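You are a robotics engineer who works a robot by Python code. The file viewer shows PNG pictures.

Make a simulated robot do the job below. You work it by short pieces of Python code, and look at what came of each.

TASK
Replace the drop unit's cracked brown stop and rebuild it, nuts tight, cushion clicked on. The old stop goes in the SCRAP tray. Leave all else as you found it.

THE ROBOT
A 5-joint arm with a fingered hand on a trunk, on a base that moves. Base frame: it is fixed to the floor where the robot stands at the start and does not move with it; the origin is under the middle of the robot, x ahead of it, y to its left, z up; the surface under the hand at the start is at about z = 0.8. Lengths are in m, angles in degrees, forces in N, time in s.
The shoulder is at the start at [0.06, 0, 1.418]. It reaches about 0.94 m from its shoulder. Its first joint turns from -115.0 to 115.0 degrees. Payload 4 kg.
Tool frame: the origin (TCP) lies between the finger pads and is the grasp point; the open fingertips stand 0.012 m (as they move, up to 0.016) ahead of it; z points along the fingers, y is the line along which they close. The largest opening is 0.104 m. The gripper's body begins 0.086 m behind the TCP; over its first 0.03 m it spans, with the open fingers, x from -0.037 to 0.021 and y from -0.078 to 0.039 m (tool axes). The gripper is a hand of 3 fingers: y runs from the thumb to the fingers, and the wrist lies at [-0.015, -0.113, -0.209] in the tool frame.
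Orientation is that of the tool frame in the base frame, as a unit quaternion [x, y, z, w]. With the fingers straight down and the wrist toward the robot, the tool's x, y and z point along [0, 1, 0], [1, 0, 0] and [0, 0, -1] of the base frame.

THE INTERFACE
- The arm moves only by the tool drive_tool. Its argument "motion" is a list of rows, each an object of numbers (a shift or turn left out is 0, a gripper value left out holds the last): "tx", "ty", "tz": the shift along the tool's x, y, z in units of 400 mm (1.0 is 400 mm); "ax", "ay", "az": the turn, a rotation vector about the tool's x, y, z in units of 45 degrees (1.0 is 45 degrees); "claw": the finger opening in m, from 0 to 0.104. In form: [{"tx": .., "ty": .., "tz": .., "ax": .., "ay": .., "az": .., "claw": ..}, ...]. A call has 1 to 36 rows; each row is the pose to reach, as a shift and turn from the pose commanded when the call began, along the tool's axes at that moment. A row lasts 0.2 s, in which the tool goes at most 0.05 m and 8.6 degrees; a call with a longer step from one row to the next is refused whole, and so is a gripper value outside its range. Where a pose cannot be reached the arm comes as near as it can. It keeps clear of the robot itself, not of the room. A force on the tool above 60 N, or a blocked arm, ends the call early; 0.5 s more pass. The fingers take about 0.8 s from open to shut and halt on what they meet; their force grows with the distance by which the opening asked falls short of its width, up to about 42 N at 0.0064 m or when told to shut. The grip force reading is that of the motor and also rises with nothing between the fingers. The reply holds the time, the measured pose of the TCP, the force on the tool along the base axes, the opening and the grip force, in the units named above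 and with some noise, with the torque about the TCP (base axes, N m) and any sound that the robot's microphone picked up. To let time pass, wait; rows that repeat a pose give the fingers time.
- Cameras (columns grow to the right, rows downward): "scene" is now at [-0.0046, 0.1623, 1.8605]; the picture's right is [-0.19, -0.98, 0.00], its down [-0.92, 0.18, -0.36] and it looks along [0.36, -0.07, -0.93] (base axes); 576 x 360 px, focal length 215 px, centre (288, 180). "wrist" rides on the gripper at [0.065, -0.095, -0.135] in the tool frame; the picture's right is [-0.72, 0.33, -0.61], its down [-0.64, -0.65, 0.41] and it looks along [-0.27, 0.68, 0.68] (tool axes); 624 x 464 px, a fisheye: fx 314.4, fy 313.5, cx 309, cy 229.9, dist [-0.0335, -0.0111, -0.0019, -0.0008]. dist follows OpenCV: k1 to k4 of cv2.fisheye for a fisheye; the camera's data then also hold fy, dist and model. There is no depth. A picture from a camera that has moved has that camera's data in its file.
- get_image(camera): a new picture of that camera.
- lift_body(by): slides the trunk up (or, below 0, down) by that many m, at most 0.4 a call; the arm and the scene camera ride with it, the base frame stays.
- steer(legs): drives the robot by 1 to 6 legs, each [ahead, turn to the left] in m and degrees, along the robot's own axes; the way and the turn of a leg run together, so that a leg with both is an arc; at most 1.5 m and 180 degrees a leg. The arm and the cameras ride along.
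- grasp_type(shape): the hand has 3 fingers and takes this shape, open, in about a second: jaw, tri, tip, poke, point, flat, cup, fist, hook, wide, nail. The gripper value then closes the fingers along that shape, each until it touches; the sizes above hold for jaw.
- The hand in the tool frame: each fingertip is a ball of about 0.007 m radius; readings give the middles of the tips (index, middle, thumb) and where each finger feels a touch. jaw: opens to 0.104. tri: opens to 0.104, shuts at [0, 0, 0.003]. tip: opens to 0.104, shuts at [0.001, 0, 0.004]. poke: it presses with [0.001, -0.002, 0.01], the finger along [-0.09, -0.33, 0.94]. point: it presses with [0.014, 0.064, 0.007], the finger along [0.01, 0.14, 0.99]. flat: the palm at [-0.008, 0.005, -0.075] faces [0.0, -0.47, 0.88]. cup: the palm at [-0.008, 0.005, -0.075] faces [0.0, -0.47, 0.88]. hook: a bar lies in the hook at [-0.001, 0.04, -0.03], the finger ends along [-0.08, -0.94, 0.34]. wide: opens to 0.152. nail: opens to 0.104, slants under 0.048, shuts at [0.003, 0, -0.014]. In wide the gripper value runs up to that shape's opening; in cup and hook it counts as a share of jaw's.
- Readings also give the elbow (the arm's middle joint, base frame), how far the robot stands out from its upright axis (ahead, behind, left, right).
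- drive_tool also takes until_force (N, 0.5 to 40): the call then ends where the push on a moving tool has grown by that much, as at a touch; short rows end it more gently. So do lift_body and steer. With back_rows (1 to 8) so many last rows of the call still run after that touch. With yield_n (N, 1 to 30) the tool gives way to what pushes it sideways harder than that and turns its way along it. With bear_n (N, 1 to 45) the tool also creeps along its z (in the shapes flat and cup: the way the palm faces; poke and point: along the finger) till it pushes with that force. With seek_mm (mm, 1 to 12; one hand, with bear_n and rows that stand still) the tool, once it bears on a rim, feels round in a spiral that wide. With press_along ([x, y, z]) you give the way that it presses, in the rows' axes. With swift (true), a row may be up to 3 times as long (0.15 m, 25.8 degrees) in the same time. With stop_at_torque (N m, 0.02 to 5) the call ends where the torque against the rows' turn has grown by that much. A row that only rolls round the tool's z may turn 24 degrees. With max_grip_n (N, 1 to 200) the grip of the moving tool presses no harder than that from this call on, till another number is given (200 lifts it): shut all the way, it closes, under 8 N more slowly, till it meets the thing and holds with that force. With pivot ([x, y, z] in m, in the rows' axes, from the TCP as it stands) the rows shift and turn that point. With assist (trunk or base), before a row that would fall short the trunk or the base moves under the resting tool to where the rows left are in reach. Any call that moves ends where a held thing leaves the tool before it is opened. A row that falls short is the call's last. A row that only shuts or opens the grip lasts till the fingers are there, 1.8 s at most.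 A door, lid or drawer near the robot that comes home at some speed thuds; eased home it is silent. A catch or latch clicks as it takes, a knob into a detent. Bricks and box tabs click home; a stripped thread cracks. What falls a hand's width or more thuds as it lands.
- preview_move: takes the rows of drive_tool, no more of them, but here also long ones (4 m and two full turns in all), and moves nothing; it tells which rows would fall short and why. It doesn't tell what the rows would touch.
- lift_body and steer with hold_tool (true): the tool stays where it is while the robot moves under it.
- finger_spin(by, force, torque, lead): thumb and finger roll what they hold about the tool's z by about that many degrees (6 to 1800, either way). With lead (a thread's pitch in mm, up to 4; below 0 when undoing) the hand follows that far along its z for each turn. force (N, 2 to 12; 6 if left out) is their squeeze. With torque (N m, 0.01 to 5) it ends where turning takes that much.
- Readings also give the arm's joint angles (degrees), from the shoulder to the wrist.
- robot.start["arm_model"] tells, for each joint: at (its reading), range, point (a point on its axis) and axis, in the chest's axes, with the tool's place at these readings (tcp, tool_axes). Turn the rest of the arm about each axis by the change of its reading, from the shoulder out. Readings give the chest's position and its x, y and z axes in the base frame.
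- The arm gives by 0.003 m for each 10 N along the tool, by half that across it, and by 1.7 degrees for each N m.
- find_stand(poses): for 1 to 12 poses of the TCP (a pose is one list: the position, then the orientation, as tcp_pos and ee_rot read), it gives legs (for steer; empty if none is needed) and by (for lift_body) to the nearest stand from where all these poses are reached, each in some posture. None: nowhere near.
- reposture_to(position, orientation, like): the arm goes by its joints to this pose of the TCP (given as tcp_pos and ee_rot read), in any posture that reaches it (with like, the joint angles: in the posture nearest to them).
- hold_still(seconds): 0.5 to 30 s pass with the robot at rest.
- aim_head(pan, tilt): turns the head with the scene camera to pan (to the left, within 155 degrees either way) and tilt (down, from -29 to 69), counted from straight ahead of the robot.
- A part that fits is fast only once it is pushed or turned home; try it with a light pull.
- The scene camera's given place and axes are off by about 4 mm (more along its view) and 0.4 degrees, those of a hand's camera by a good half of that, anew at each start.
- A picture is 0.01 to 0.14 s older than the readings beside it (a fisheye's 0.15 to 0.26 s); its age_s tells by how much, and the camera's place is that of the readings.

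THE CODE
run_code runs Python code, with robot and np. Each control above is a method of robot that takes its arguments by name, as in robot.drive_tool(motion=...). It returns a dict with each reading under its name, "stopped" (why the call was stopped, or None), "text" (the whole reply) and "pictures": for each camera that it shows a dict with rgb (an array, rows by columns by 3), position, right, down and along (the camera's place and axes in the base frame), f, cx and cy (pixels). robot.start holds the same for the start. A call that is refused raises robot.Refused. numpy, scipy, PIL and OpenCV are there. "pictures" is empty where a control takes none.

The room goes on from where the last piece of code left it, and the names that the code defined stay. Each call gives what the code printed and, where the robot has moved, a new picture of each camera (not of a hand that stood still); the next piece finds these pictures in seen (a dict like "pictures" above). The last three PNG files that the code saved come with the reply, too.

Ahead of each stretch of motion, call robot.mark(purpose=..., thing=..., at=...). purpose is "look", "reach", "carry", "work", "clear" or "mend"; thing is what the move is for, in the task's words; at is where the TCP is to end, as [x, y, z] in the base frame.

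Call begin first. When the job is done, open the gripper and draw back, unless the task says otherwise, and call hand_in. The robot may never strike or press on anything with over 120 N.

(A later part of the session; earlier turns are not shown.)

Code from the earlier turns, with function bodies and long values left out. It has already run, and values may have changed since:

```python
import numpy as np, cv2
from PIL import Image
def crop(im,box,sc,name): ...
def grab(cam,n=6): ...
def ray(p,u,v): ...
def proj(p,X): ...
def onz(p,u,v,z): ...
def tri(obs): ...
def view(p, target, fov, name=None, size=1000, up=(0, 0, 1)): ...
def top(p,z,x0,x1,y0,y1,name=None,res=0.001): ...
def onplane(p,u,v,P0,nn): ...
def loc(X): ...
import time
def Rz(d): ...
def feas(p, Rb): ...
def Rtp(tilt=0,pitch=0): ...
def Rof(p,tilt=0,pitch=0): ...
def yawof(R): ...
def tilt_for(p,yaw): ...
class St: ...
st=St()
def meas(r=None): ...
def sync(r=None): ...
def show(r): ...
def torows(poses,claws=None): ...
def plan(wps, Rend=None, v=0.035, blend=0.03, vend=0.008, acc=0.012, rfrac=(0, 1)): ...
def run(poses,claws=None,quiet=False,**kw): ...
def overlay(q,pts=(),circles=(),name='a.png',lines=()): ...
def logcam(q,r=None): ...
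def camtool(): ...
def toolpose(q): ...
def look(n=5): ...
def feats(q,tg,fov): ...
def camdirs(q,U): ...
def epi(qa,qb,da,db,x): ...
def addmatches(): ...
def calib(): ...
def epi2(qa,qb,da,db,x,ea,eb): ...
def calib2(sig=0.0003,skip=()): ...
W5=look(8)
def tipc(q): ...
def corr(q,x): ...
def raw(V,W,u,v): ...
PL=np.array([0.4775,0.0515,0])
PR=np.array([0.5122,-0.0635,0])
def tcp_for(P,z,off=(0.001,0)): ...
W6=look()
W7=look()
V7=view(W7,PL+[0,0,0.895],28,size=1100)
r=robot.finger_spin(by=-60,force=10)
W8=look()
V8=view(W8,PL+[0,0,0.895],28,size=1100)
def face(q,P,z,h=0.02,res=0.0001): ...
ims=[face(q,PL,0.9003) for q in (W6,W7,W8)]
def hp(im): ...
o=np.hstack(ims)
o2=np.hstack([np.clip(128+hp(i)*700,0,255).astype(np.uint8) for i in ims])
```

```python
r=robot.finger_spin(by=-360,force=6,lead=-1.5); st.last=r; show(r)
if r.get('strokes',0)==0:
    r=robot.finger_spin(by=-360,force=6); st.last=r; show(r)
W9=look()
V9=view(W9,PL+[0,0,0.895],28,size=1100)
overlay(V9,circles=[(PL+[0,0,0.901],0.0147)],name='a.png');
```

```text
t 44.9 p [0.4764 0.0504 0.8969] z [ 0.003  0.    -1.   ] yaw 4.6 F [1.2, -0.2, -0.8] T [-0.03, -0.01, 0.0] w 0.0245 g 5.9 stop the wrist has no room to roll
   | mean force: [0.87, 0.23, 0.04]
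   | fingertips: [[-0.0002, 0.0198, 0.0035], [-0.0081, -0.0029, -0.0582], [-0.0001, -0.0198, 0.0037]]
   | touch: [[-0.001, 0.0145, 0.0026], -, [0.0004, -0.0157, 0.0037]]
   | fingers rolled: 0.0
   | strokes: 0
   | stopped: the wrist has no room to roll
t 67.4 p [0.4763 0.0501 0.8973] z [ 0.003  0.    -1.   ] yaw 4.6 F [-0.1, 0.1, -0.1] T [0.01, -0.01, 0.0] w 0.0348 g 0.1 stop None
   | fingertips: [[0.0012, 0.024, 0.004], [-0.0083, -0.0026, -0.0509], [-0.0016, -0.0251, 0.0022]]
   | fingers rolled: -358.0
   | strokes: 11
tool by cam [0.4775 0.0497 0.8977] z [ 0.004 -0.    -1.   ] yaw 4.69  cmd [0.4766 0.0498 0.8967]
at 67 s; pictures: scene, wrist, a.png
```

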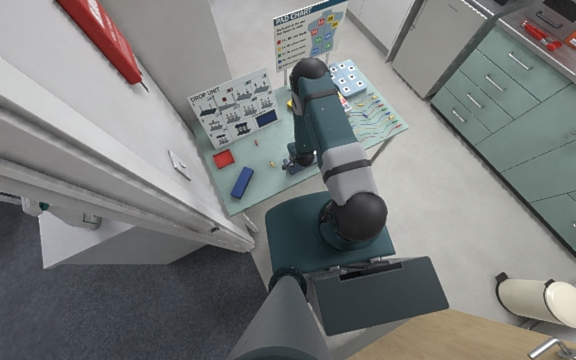

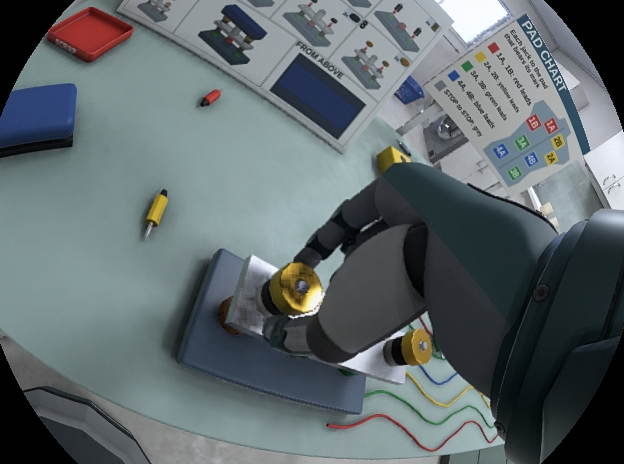

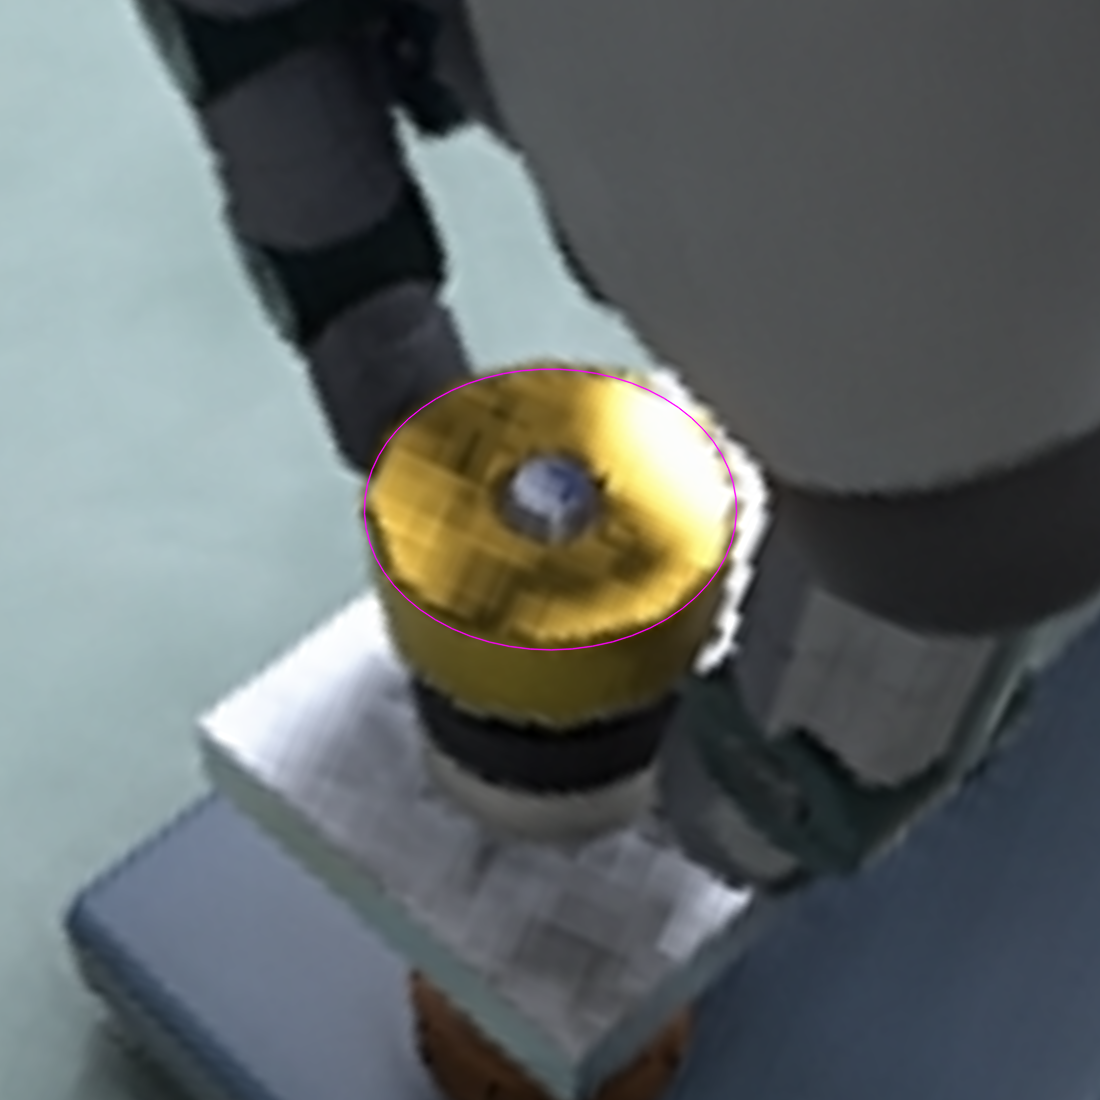

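```python
st.p=tcp_for(PL,0.900); st.R=Rof(st.p)
def nutview(q,P,zs,name='a.png'):
    V=view(q,P+[0,0,0.9],16,size=900)
    return V,overlay(V,circles=[(P+[0,0,z],0.0145) for z in zs],name=name)
r=run([(st.p+[0,0,0.0025],st.R)])
r=robot.finger_spin(by=-390,force=6); st.last=r; show(r)
W10=look()
def strip(qs,P,name='a.png'):
    out=[]
    for q in qs:
        V=view(q,P+[0,0,0.9],14,size=600); im=V['rgb'].copy()
        d=P-q['position']; d[2]=0; d/=np.linalg.norm(d)
        for z in np.arange(0.886,0.9201,0.002):
            u=proj(V,P+[0,0,z]-d*0.0143); cv2.line(im,(int(u[0])-12,int(round(u[1]))),(int(u[0])+12,int(round(u[1]))),(255,0,255),1)
            cv2.putText(im,'%d'%round(z*1000),(int(u[0])+16,int(u[1])+4),cv2.FONT_HERSHEY_SIMPLEX,0.4,(255,0,255),1)
        out.append(im)
    Image.fromarray(np.hstack(out)).save(name)
strip([W7,W9,W10],PL)
```

```text
t 67.9 p [0.4771 0.0492 0.9009] z [ 0.003  0.    -1.   ] yaw 4.6 F [0.0, -0.3, -0.4] T [0.0, -0.01, 0.01] w 0.0354 g 0.0 stop None
   | fingertips: [[0.0001, 0.0245, 0.0044], [-0.0094, -0.0038, -0.0478], [-0.0009, -0.0248, 0.0041]]
   | joints allow a turn about the tool's z of: [0.0, 0.0]
   err mm [-0.5 -1.3 -1.6] deg [ 0.01 -0.16 -0.22]
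t 94.6 p [0.4772 0.0491 0.9009] z [ 0.003  0.    -1.   ] yaw 4.6 F [0.6, 1.3, -0.2] T [-0.03, 0.02, -0.01] w 0.0347 g 0.1 stop None
   | mean force: [0.2, -0.03, 0.02]
   | fingertips: [[0.0012, 0.0239, 0.004], [-0.0085, -0.004, -0.0513], [-0.0004, -0.0247, 0.003]]
   | fingers rolled: -387.0
   | strokes: 12
tool by cam [0.4773 0.0509 0.9007] z [ 0.003 -0.001 -1.   ] yaw 4.67  cmd [0.4776 0.0505 0.9025]
at 95 s; pictures: scene, wrist, a.png
```

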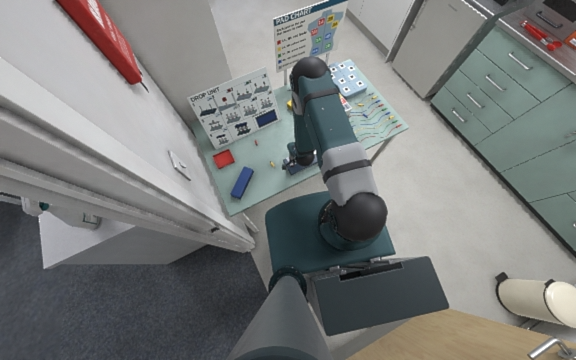

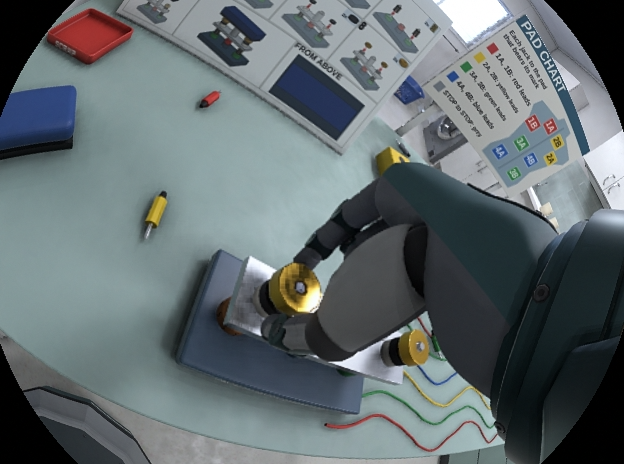

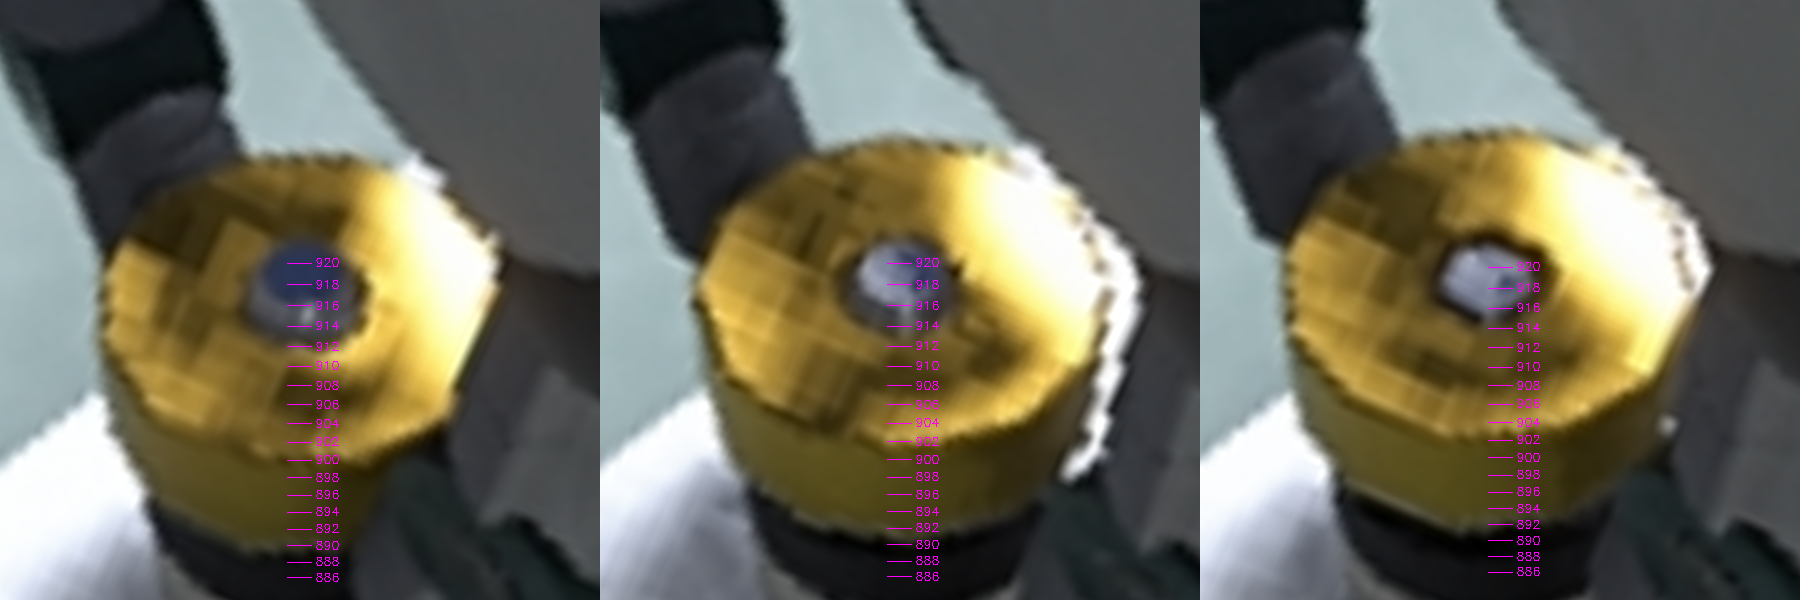

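```python
def nutz(q,P,z0):
    # height of the nut's top from its far rim against the table
    d=P-q['position']; d[2]=0; d/=np.linalg.norm(d); a0=np.arctan2(d[1],d[0]); zs=np.arange(z0-0.005,z0+0.007,0.0001); out=[]
    for a in np.radians(np.linspace(-17,13,9)):
        X=P+0.0143*np.array([np.cos(a0+a),np.sin(a0+a),0]); pts=X+np.outer(zs,[0,0,1]); m=proj(q,pts).astype(np.float32)
        c=cv2.remap(q['f32'],m[None,:,0],m[None,:,1],cv2.INTER_LINEAR)[0]; y=c[:,0]-c[:,2]
        th=(np.median(y[:15])+np.median(y[-15:]))/2; i=np.where(y>th)[0]
        out.append(zs[i[-1]] if len(i) else np.nan)
    return float(np.nanmedian(out))
print([round(nutz(q,PL,0.901),4) for q in (W6,W7,W8,W9,W10)])
def toz(P,z,**kw):
    p=tcp_for(P,z); return run([(p,Rof(p))],quiet=True,**kw)
hist=[W10]; z=nutz(W10,PL,0.902)
t0=time.time()
for i in range(3):
    if z+0.002-st.p[2]>0.0015: toz(PL,z+0.002)
    r=robot.finger_spin(by=-390,force=6); st.last=r
    q=grab('wrist',3); logcam(q); hist.append(q); z2=nutz(q,PL,z+0.001)
    print(r['t'],r['fingers rolled'],r['strokes'],r['stopped'],r['tcp_pos'],'nut top',round(z2,4),round(time.time()-t0), [l for l in r['text'].split('\n') if 'heard' in l])
    if z2-z<0.0007: z=z2; break
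    z=z2
strip(hist[-3:],PL)
```

```text
[0.9, 0.9, 0.9003, 0.9018, 0.9026]
121.7 -389.0 12 None [0.4756, 0.0491, 0.9038] nut top 0.9031 62 []
at 122 s; pictures: scene, wrist, a.png
```

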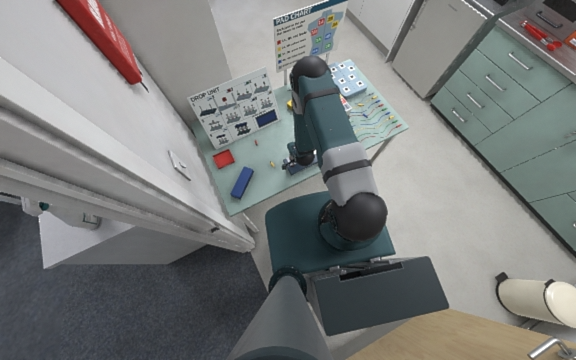

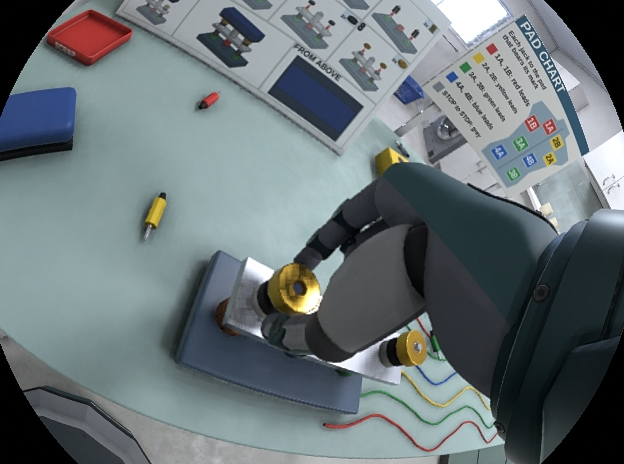

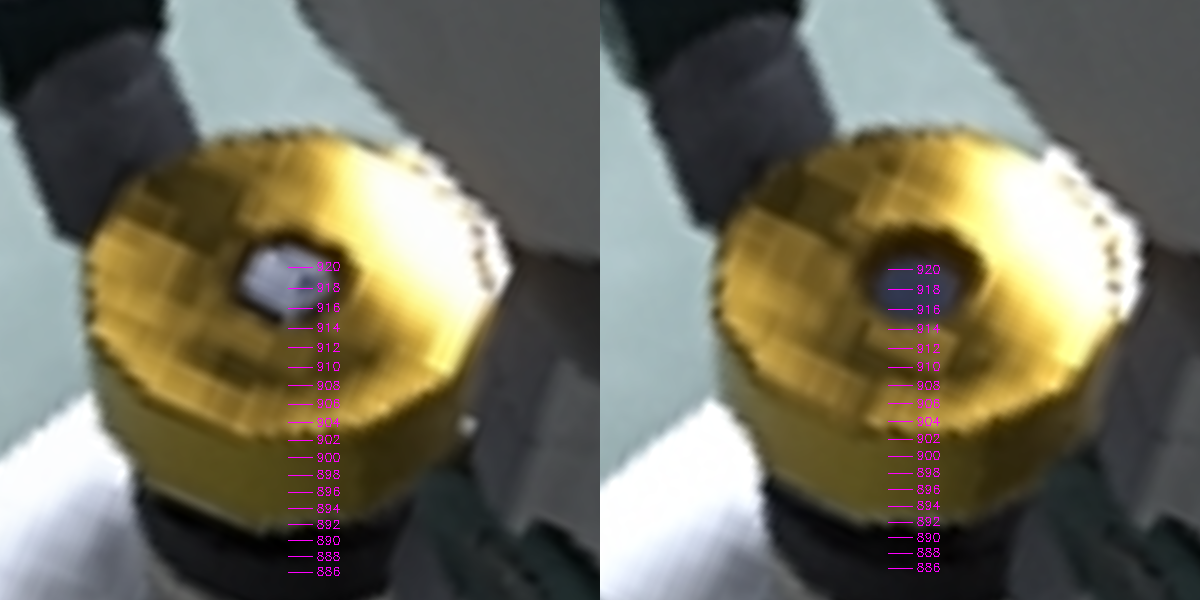

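```python
def shift(qa,qb,X,fov=9,size=240,rad=30):
    a=view(qa,X,fov,size=size); b=view(qb,X,fov,size=size)
    def g(v):
        im=v['rgb'].astype(np.float32).mean(2); im=cv2.GaussianBlur(im,(0,0),2.5)
        return np.hypot(cv2.Sobel(im,cv2.CV_32F,1,0),cv2.Sobel(im,cv2.CV_32F,0,1))
    A=g(a)[rad:-rad,rad:-rad]; res=cv2.matchTemplate(g(b),A,cv2.TM_CCOEFF_NORMED); j,i=np.unravel_index(res.argmax(),res.shape)
    dx,dy=float(i-rad),float(j-rad)
    if 0<i<2*rad and 0<j<2*rad:
        dx+=0.5*(res[j,i-1]-res[j,i+1])/(res[j,i-1]-2*res[j,i]+res[j,i+1]); dy+=0.5*(res[j-1,i]-res[j+1,i])/(res[j-1,i]-2*res[j,i]+res[j+1,i])
    D=np.linalg.norm(np.array(X)-b['position'])
    return (dx*b['right']+dy*b['down'])*D/b['f'],res.max()
def reg(qref,q,X):
    s,c=shift(qref,q,X); o=dict(q); o['position']=q['position']-s; return o
XL=np.array([0.4913,0.0792,0.870]); XB=np.array([0.5144,0.0914,0.814])
for q in (W7,W8,W9,W10,hist[-1]):
    print(np.round(shift(W8,q,XL)[0]*1000,2),np.round(shift(W8,q,XB)[0]*1000,2),round(nutz(reg(W8,q,XB),PL,0.902),4))
```

```text
[-0.11  0.03 -0.08] [-0.09 -0.06 -0.05] 0.9001
[ 0. -0.  0.] [ 0. -0.  0.] 0.9003
[-0.02 -0.05 -0.01] [-0.08 -0.01 -0.05] 0.9019
[ 0.19  1.34 -0.1 ] [ 0.01  1.22 -0.08] 0.9035
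[-1.28 -0.13 -0.87] [-1.51 -0.11 -0.94] 0.9052
at 122 s; pictures: none, as the robot has not moved
```

```python
def heard(r): return [l for l in r['text'].split('\n') if 'heard' in l]
def undo(P,ref,X,z,n,by=-390):
    for i in range(n):
        if z+0.001-st.p[2]>0.0012: toz(P,z+0.0015)
        r=robot.finger_spin(by=by,force=6); st.last=r
        q=grab('wrist',3); logcam(q); q=reg(ref,q,X); hist.append(q); z2=nutz(q,P,z+0.001)
        print(r['t'],r['fingers rolled'],r['strokes'],r['stopped'],r['tcp_pos'],'cmd',round(st.p[2],4),'nut top',round(z2,4),heard(r))
        done=z2-z<0.0011 or r['stopped']; z=z2
        if done: break
    return z
z=undo(PL,W8,XB,0.9052,3)
strip(hist[-3:],PL)
```

```text
149.0 -391.0 12 None [0.4769, 0.049, 0.9039] cmd 0.9067 nut top 0.905 []
at 149 s; pictures: scene, wrist, a.png
```

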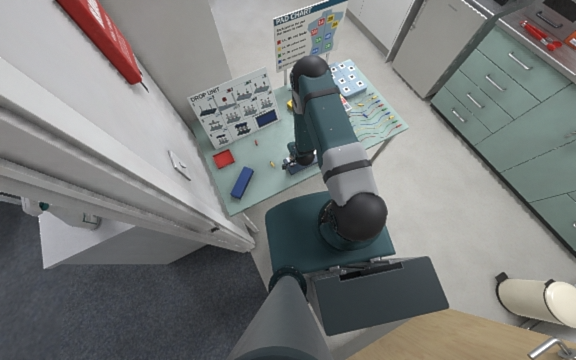

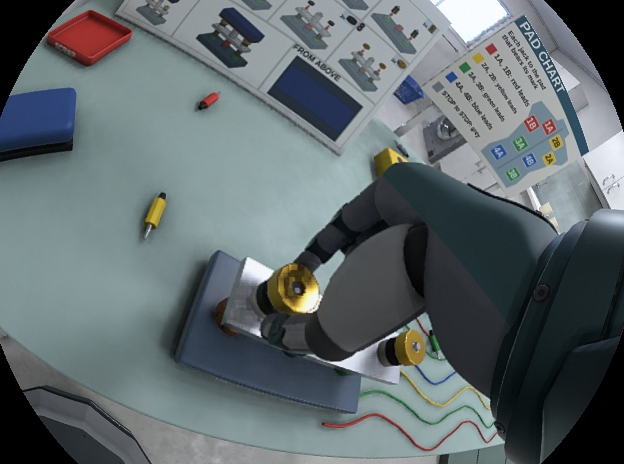

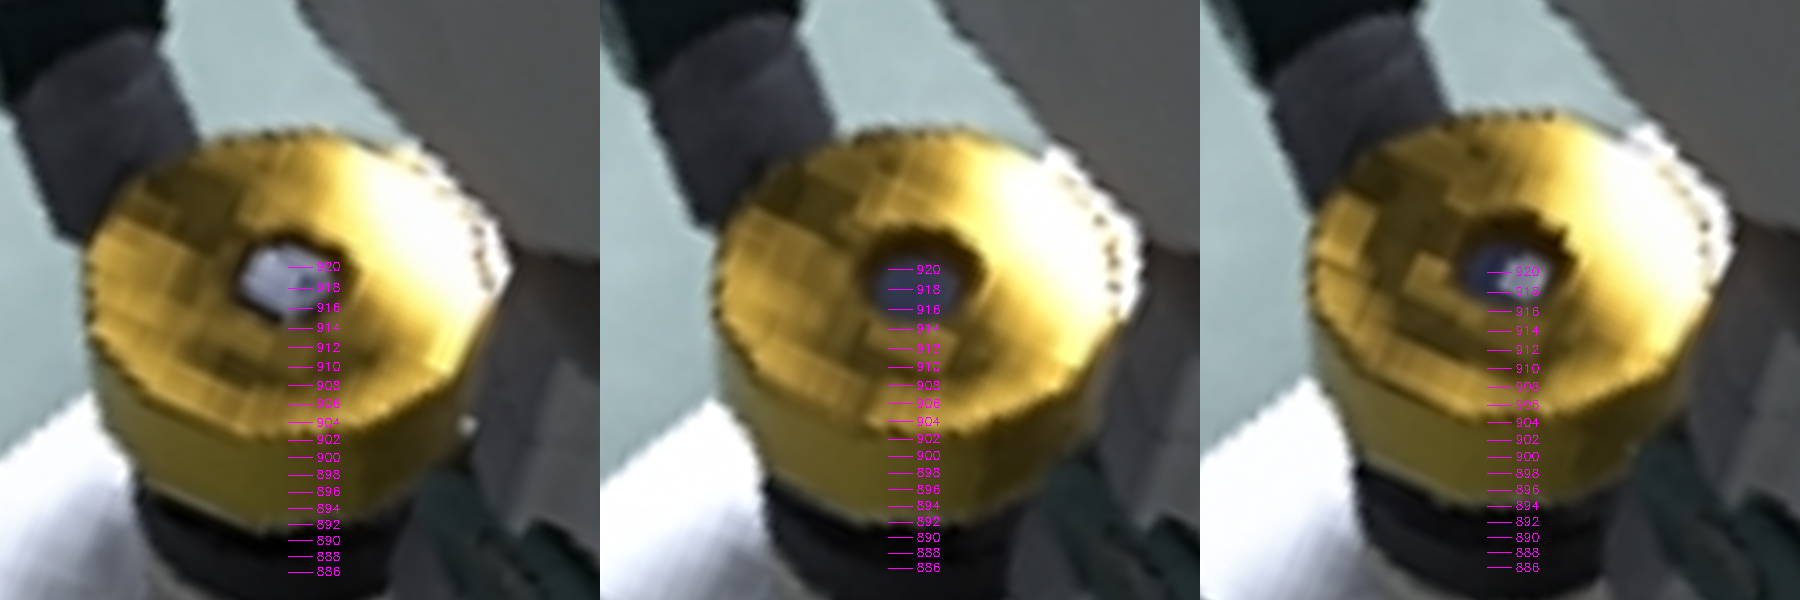

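```python
robot.mark(purpose='carry',thing='left nut',at=[0.402,0.115,0.812])
r=run([(st.p,st.R)],[0.0],max_grip_n=10)
NL=dict(cmd=st.p.copy(),W=look(3))
ps=[(st.p+[0,0,d],st.R) for d in (0.003,0.007,0.012,0.017,0.022)]
r=run(ps+[ps[-1]],until_force=5)
W11=look()
V=view(W11,PL+[0,0,0.905],28,'a.png',size=1100)
```

```text
t 150.3 p [0.4774 0.0492 0.904 ] z [ 0.003  0.    -1.   ] yaw 4.6 F [1.8, -0.3, -0.2] T [0.01, 0.04, 0.01] w 0.021 g 9.9 stop None
   | mean force: [1.01, 0.1, 0.08]
   | fingertips: [[-0.0003, 0.0188, 0.0041], [-0.0091, -0.0026, -0.053], [0.0, -0.0205, 0.0024]]
   | touch: [[0.0003, 0.013, 0.0033], -, [0.0006, -0.0134, 0.0031]]
   | joints allow a turn about the tool's z of: [0.0, 0.0]
   err mm [-0.2 -1.3 -2.7] deg [ 0.01 -0.16 -0.22]
tool by cam [0.4779 0.0498 0.9046] z [ 0.006  0.    -1.   ] yaw 4.65  cmd [0.4776 0.0505 0.9067]
t 151.7 p [0.4776 0.049  0.9272] z [ 0.003  0.    -1.   ] yaw 4.6 F [0.5, -1.0, 0.0] T [-0.02, -0.01, 0.02] w 0.0203 g 10.8 stop None
   | fingertips: [[-0.0003, 0.0188, 0.0041], [-0.0092, -0.0018, -0.0588], [0.0, -0.0205, 0.0024]]
   | touch: [[-0.0005, 0.0128, 0.0042], -, [0.0, -0.0143, 0.0031]]
   | joints allow a turn about the tool's z of: [0.0, 0.0]
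   err mm [ 0.  -1.5 -1.5] deg [ 0.01 -0.16 -0.22]
tool by cam [0.4773 0.0504 0.9277] z [ 0.004  0.001 -1.   ] yaw 4.72  cmd [0.4776 0.0505 0.9287]
at 152 s; pictures: scene, wrist, a.png
```

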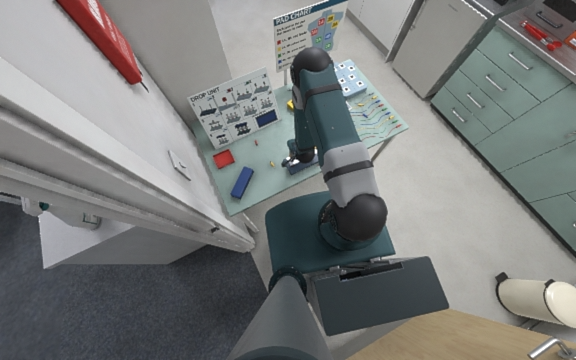

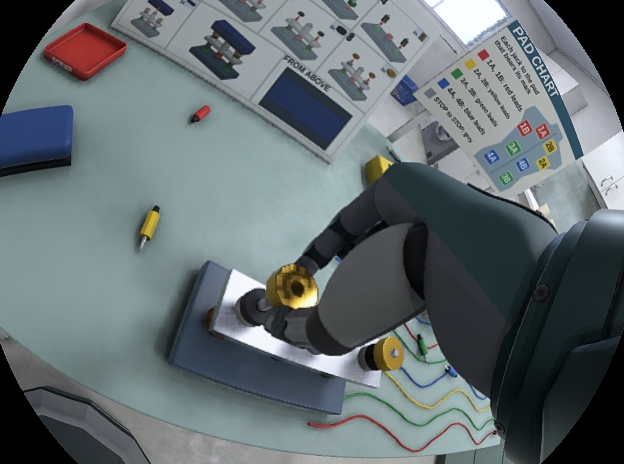

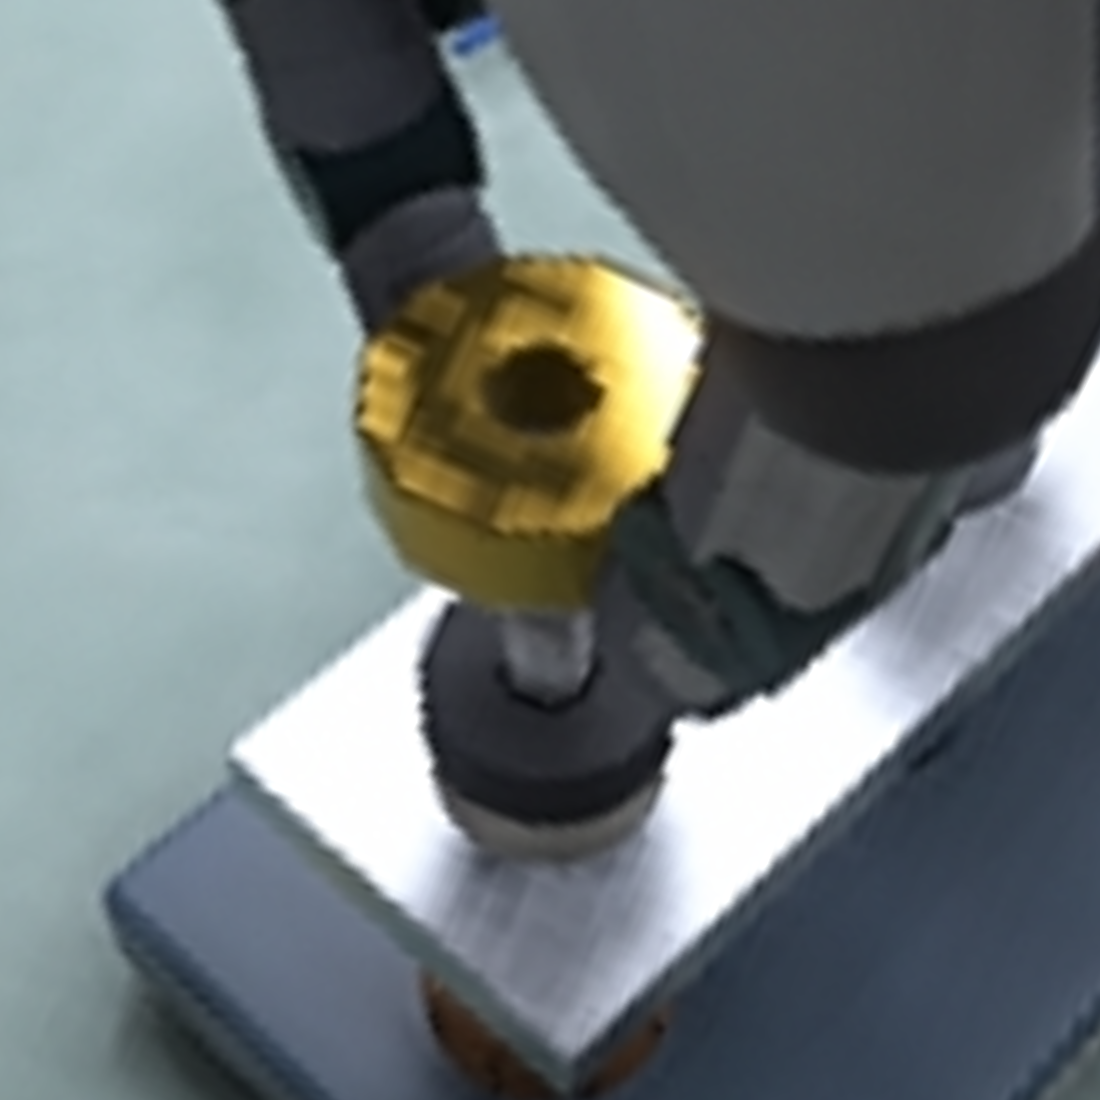

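```python
SPOT=dict(nutL=(0.360,0.250),nutR=(0.374,0.204),ringL=(0.388,0.158),ringR=(0.402,0.112),bushL=(0.555,0.215),bushR=(0.452,0.19),spring=(0.585,0.13))
def touchdown(depth,step=0.0015,f=2.0):
    p0=st.p.copy();R=st.R.copy(); n=int(np.ceil(depth/step))
    r=run([(p0-[0,0,step*(i+1)],R) for i in range(n)],until_force=f)
    if r['stopped']: st.p=np.array([p0[0],p0[1],r['tcp_pos'][2]]); st.R=R
    return r
def carry(xy,z,zc=0.94,Rb=None,v=0.045,claw=None,blend=(0.02,0.07),up=True):
    tgt=np.array([xy[0],xy[1],z]); wps=[]
    if up and zc-st.p[2]>0.003: wps.append([st.p[0],st.p[1],zc])
    if zc-z>0.003: wps.append([xy[0],xy[1],zc])
    wps.append(tgt); bl=list(blend[-(len(wps)-1):]) if len(wps)>1 else 0.02
    ps=plan(wps,None if Rb is None else feas(tgt,Rb),blend=bl,v=v)
    return run(ps,None if claw is None else [claw]*len(ps))
robot.mark(purpose='carry',thing='left nut',at=[*SPOT['nutL'],0.812])
r=carry(SPOT['nutL'],0.821,zc=0.935,up=False)
r=touchdown(0.016)
W12=look()
V=view(W12,st.p,28,'a.png',size=1000)
```

```text
t 154.3 p [0.3594 0.2487 0.8181] z [ 0.  0. -1.] yaw 37.7 F [-0.2, -1.1, -0.9] T [-0.02, -0.01, -0.01] w 0.021 g 9.6 stop None
   | fingertips: [[0.0006, 0.0165, 0.0039], [-0.0092, -0.0018, -0.0588], [-0.0001, -0.0197, 0.0039]]
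   | touch: [[0.0006, 0.0124, 0.0038], -, [-0.0015, -0.0142, 0.0028]]
   | joints allow a turn about the tool's z of: [0.0, 0.0]
   err mm [-0.6 -1.3 -2.9] deg [0.  0.  0.1]
t 155.9 p [0.3582 0.2495 0.8127] z [ 0.003  0.001 -1.   ] yaw 37.7 F [-0.6, -0.1, 0.9] T [-0.01, -0.03, -0.02] w 0.0213 g 9.8 stop stopped in row 6: the force on the tool changed by as much as was asked; the commanded pose now lies on the row's line, as far along as the tool got
   | fingertips: [[0.0006, 0.0165, 0.0039], [-0.0092, -0.0018, -0.0588], [-0.0001, -0.0197, 0.0039]]
   | touch: [[-0.0004, 0.013, 0.0047], -, [-0.0014, -0.0148, 0.0037]]
   | joints allow a turn about the tool's z of: [0.0, 0.0]
   | stopped in row 6: the force on the tool changed by as much as was asked; the commanded pose now lies on the row's line, as far along as the tool got
   err mm [-1.8 -0.5  8.2] deg [ 0.05 -0.15  0.1 ]
tool by cam [0.3589 0.2501 0.8121] z [ 0.002  0.001 -1.   ] yaw 37.65  cmd [0.36   0.25   0.8127]
at 156 s; pictures: scene, wrist, a.png
```

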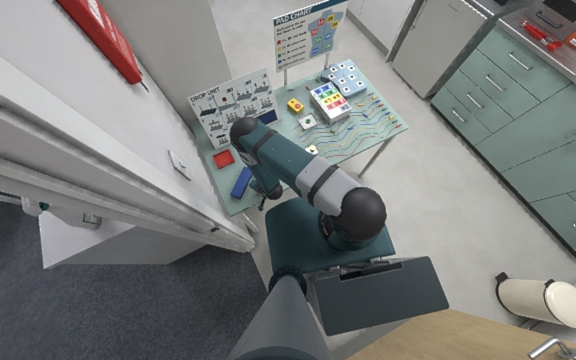

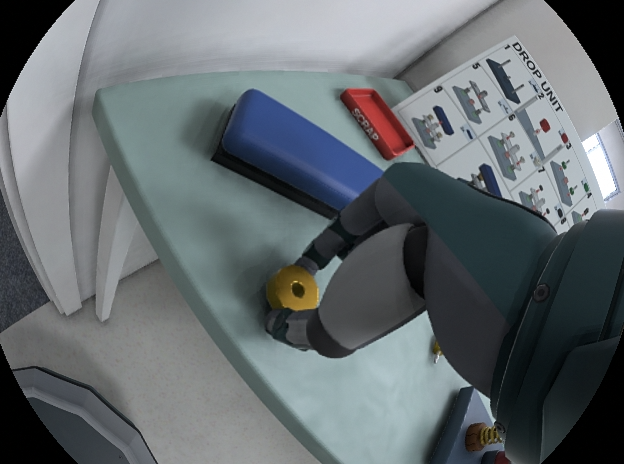

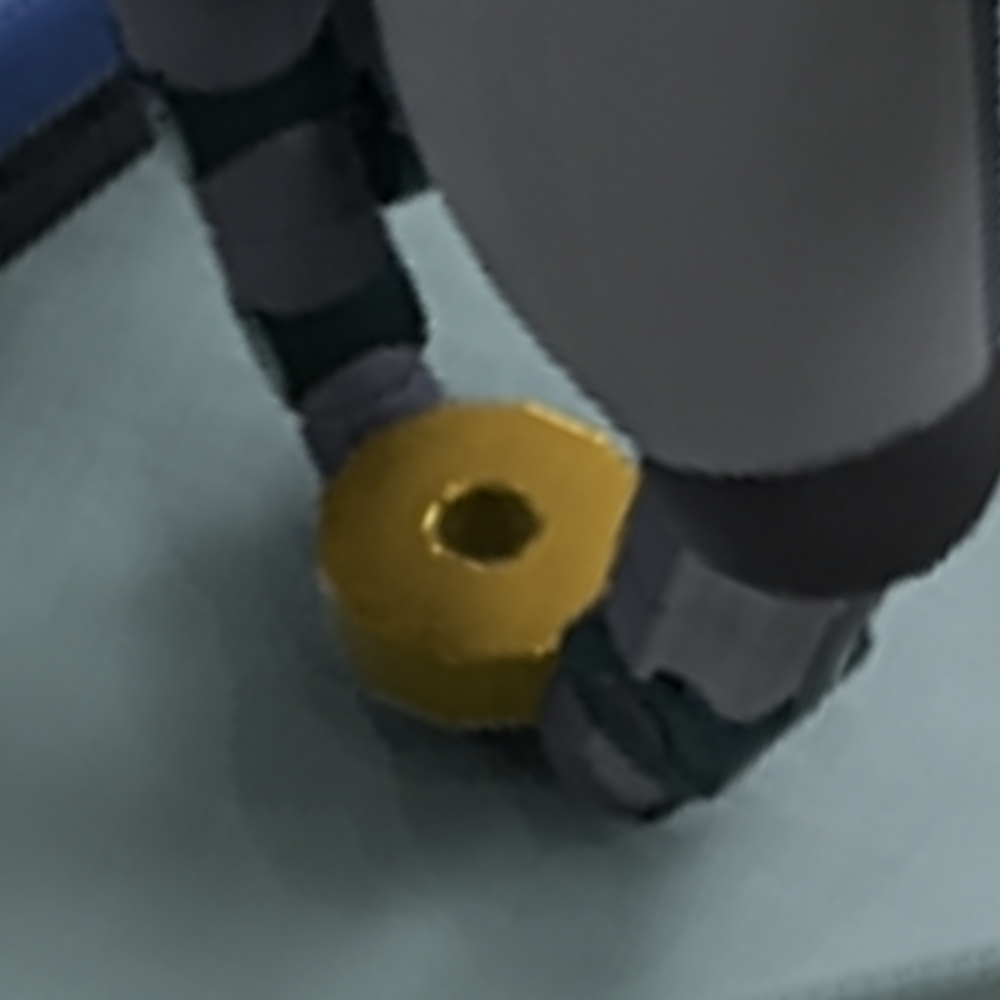

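```python
ims=[face(q,PR,0.900) for q in (W5,W6,W8,W11)]+[face(q,PL,0.900) for q in (W5,W6,W7,W8)]
for im in ims:
    cv2.circle(im,(200,200),145,(255,0,255),1); cv2.drawMarker(im,(200,200),(255,0,255),cv2.MARKER_CROSS,20,1)
Image.fromarray(np.vstack([np.hstack(ims[:4]),np.hstack(ims[4:])])).save('a.png')
```

```text
at 156 s; pictures: a.png
```

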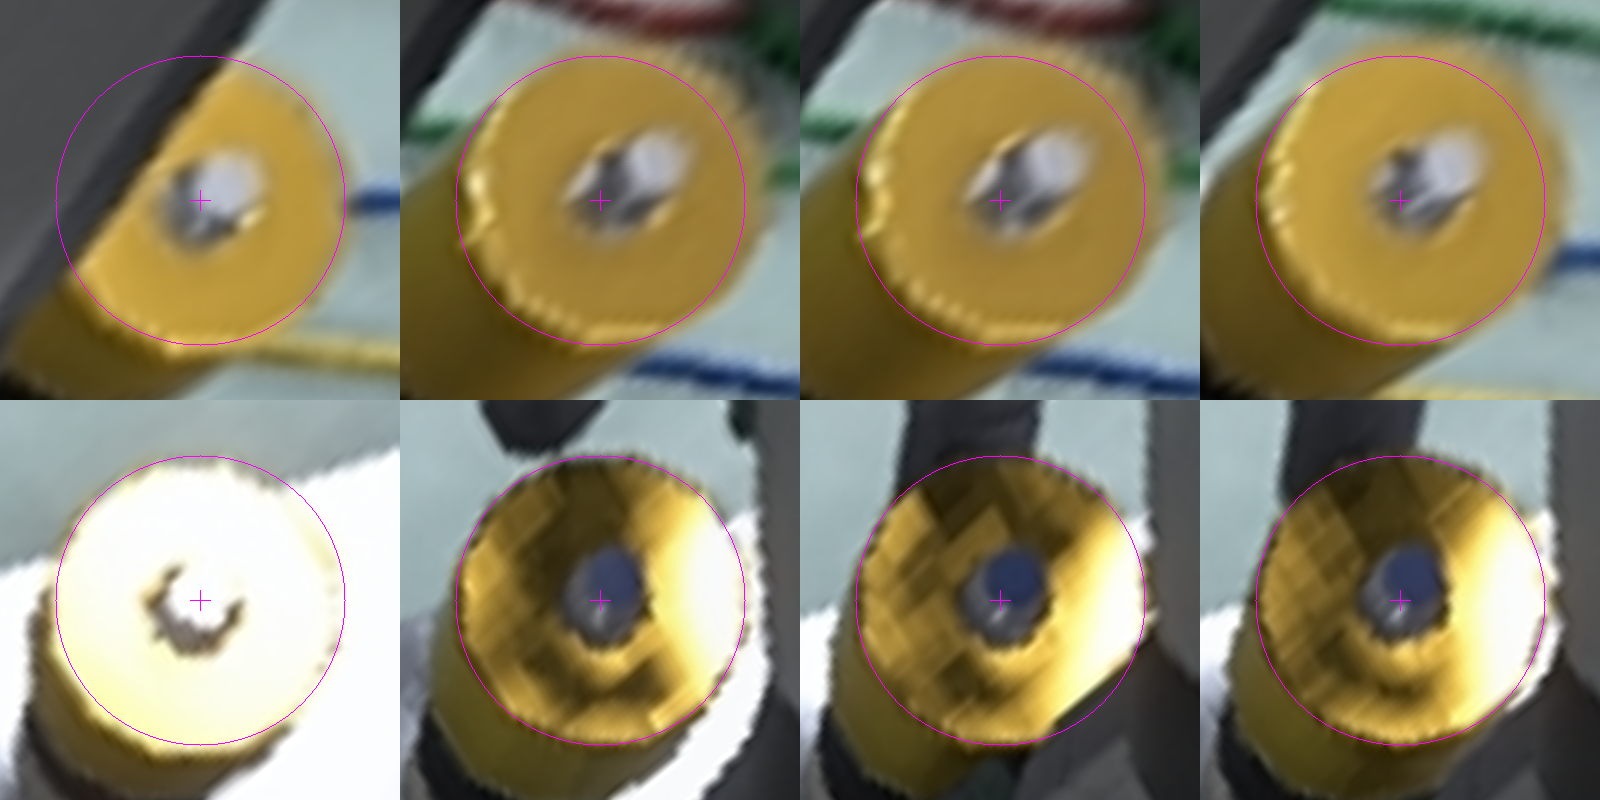

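```python
PR=np.array([0.5125,-0.0638,0]); PUT={}
def release(name,w=0.045):
    robot.mark(purpose='clear',thing=name,at=[float(v) for v in st.p+[0,0,0.05]])
    r=run([(st.p,st.R),(st.p,st.R)],[w,w],quiet=True)
    q=look(3); PUT[name]=dict(p=st.p.copy(),R=st.R.copy(),W=q); return q
def hop(tgt,zc,claw=None,Rb=None,v=0.045,b=(0.07,0.025),settle=1):
    tgt=np.array(tgt,float); wps=[]; bl=[]
    if zc-st.p[2]>0.003: wps.append([st.p[0],st.p[1],zc]); bl.append(b[0])
    if zc-tgt[2]>0.003: wps.append([tgt[0],tgt[1],zc]); bl.append(b[1])
    ps=plan(wps+[tgt],None if Rb is None else feas(tgt,Rb),blend=bl or 0.02,v=v)
    ps=ps+[ps[-1]]*settle
    return run(ps,None if claw is None else [claw]*len(ps))
q=release('left nut')
pg=tcp_for(PR,0.9005)
robot.mark(purpose='reach',thing='right nut',at=list(pg))
r=hop(pg,0.96,claw=0.046,b=(0.09,0.03))
W13=look()
V=view(W13,PR+[0,0,0.895],28,size=1000)
overlay(V,circles=tipc(W13)+[(PR+[0,0,0.900],0.0145)],name='b.png');
V=view(q,PUT['left nut']['p'],28,'a.png',size=700)
```

```text
tool by cam [0.3588 0.2502 0.812 ] z [ 0.001  0.    -1.   ] yaw 37.66  cmd [0.36   0.25   0.8127]
t 160.8 p [ 0.5119 -0.0665  0.9016] z [ 0.001 -0.004 -1.   ] yaw -9.8 F [0.1, 0.2, 0.1] T [-0.01, 0.0, 0.02] w 0.0475 g 0.0 stop None
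   | fingertips: [[-0.0001, 0.0296, 0.0034], [-0.0086, -0.0043, -0.0466], [0.0003, -0.0311, 0.0033]]
   | joints allow a turn about the tool's z of: [0.0, 0.0]
   err mm [-0.4 -1.7  1.1] deg [-0.25 -0.06  0.23]
tool by cam [ 0.5109 -0.0667  0.8994] z [ 0.001 -0.005 -1.   ] yaw -9.92  cmd [ 0.5123 -0.0648  0.9005]
at 161 s; pictures: scene, wrist, b.png, a.png
```

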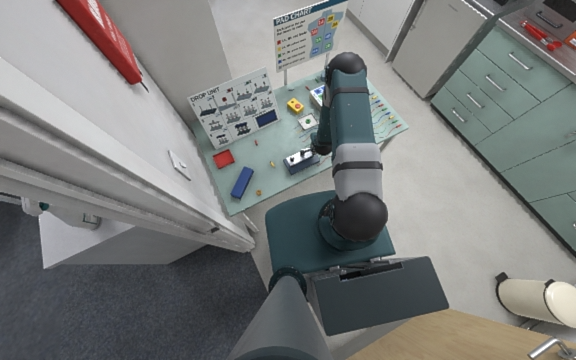

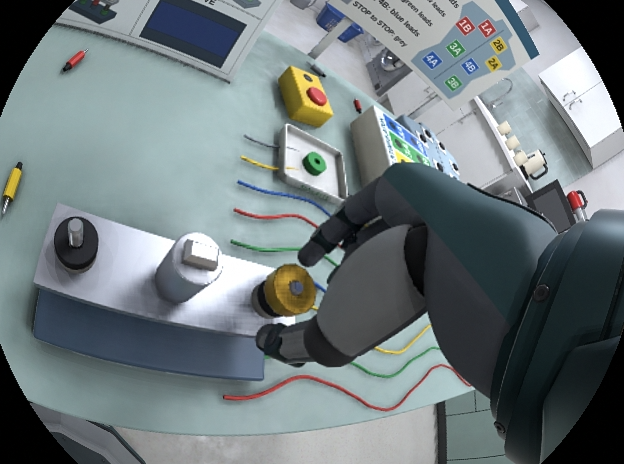

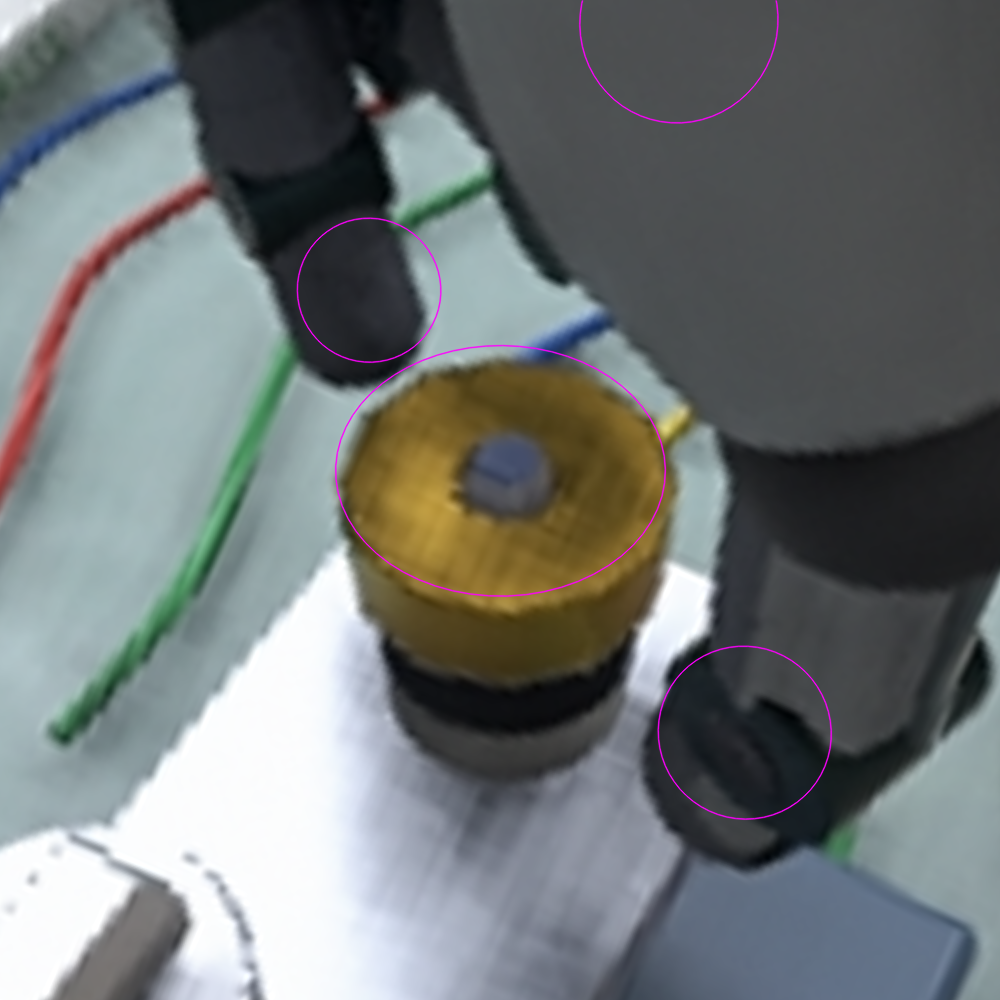

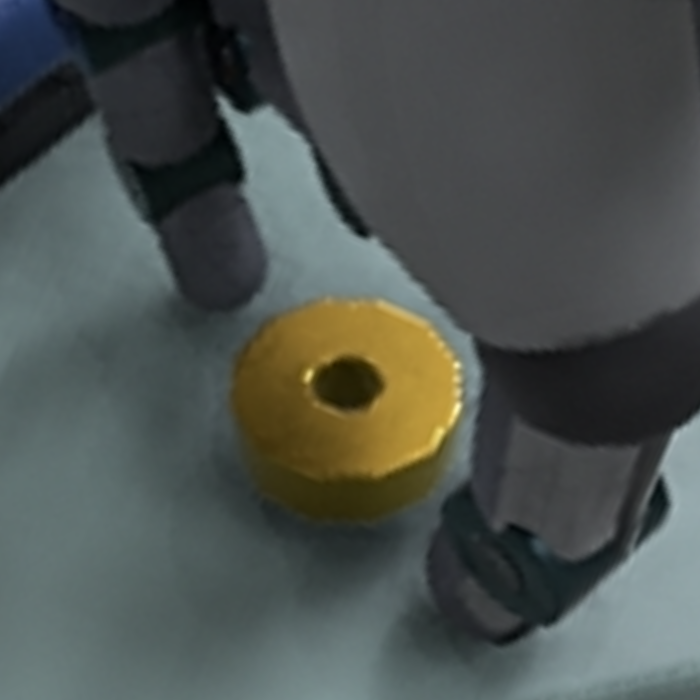

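```python
def intool(q,u,v,zt):
    t,Rt=camtool(); Rc=np.array([q['right'],q['down'],q['along']]); d=Rt@(Rc@ray(q,u,v)); return t+d*(zt-t[2])/d[2]
V=view(W13,PR+[0,0,0.895],28,size=1000)
print('right nut in tool',intool(W13,*raw(V,W13,509,483),0.0003),' left was',intool(W8,*raw(V8,W8,551,510),-0.0027))
XBR=np.array([0.4744,-0.1064,0.814])
robot.mark(purpose='work',thing='right nut',at=list(st.p))
z0=nutz(W13,PR,0.900); print('z0',z0)
r=robot.finger_spin(by=-390,force=9); st.last=r; show(r)
q=look(3); hist=[W13,reg(W13,q,XBR)]; z=nutz(hist[-1],PR,0.901); print(z)
strip(hist,PR)
```

```text
right nut in tool [ 0.00325462 -0.00062246  0.0003    ]  left was [ 2.36732299e-03 -1.01704835e-05 -2.70000000e-03]
z0 0.8977999999999997
t 188.1 p [ 0.5118 -0.0671  0.8999] z [ 0.002 -0.006 -1.   ] yaw -9.8 F [0.2, 0.1, 0.4] T [-0.01, 0.0, -0.02] w 0.0317 g 0.0 stop None
   | mean force: [-0.31, 0.06, 0.13]
   | fingertips: [[0.0008, 0.022, 0.0045], [-0.0076, -0.0039, -0.0524], [-0.0013, -0.0245, 0.0034]]
   | fingers rolled: -390.0
   | strokes: 12
tool by cam [ 0.5114 -0.0669  0.9   ] z [ 0.002 -0.005 -1.   ] yaw -9.91  cmd [ 0.5123 -0.0648  0.9005]
0.8998999999999996
at 188 s; pictures: scene, wrist, a.png
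```

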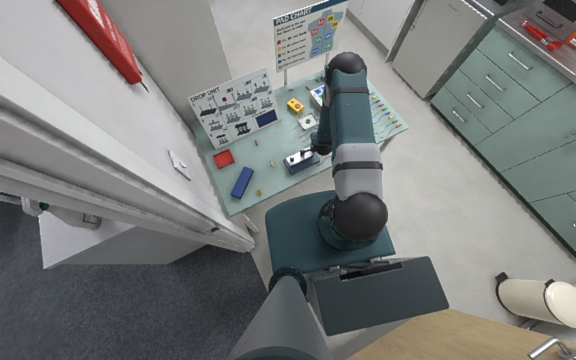

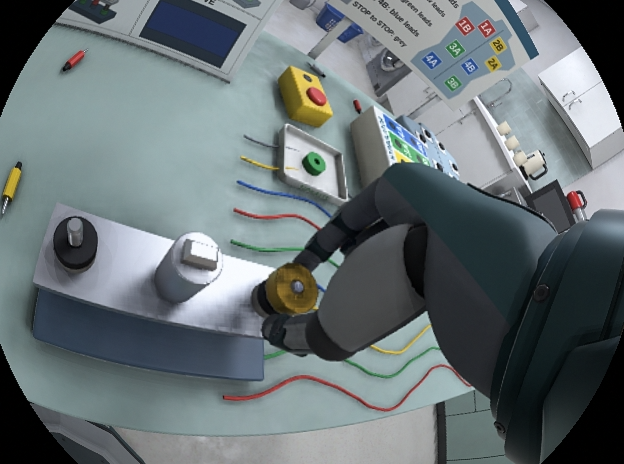

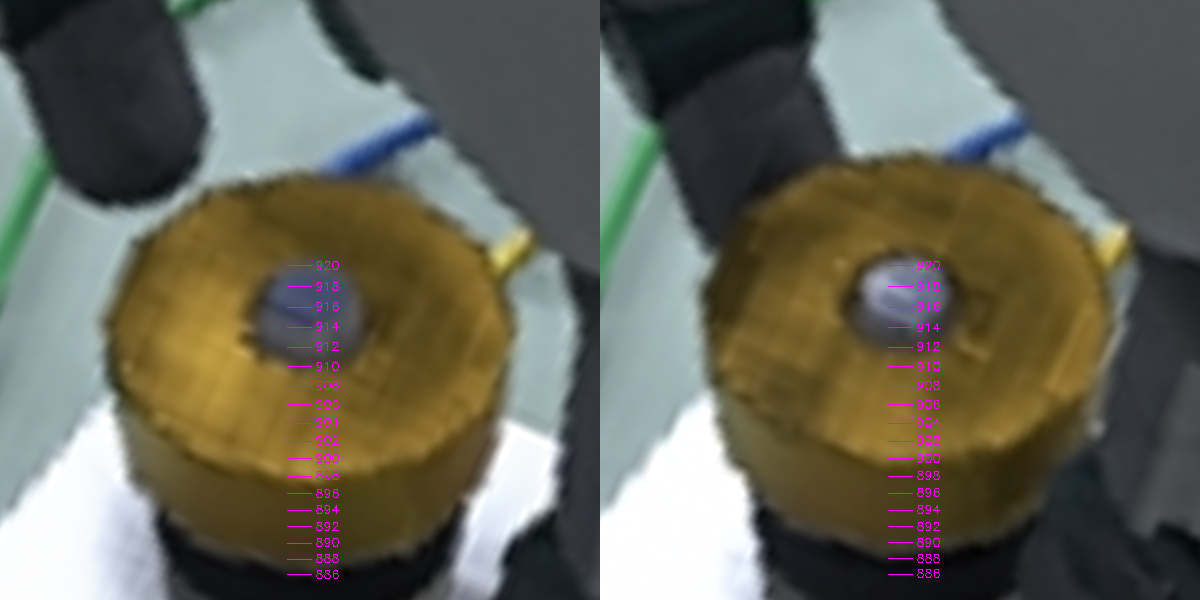

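```python
for by,zc in ((-390,0.9035),(-390,None),(-130,None)):
    if zc: toz(PR,zc)
    r=robot.finger_spin(by=by,force=6); st.last=r
    q=look(3); hist.append(reg(W13,q,XBR)); z=nutz(hist[-1],PR,z+0.001)
    print(r['t'],r['fingers rolled'],r['strokes'],r['stopped'],r['tcp_pos'],'nut top',round(z,4),heard(r))
strip(hist[-3:],PR)
```

```text
tool by cam [ 0.5116 -0.0655  0.903 ] z [ 0.003 -0.005 -1.   ] yaw -9.79  cmd [ 0.5123 -0.0648  0.9035]
215.1 -387.0 12 None [0.5124, -0.066, 0.9034] nut top 0.9016 []
tool by cam [ 0.5116 -0.0655  0.903 ] z [ 0.003 -0.005 -1.   ] yaw -9.8  cmd [ 0.5123 -0.0648  0.9035]
241.5 -386.0 12 None [0.5124, -0.066, 0.9033] nut top 0.9035 []
tool by cam [ 0.5116 -0.0656  0.903 ] z [ 0.003 -0.005 -1.   ] yaw -9.8  cmd [ 0.5123 -0.0648  0.9035]
254.6 -131.0 5 None [0.5124, -0.066, 0.9034] nut top 0.9038 []
at 255 s; pictures: scene, wrist, a.png
```

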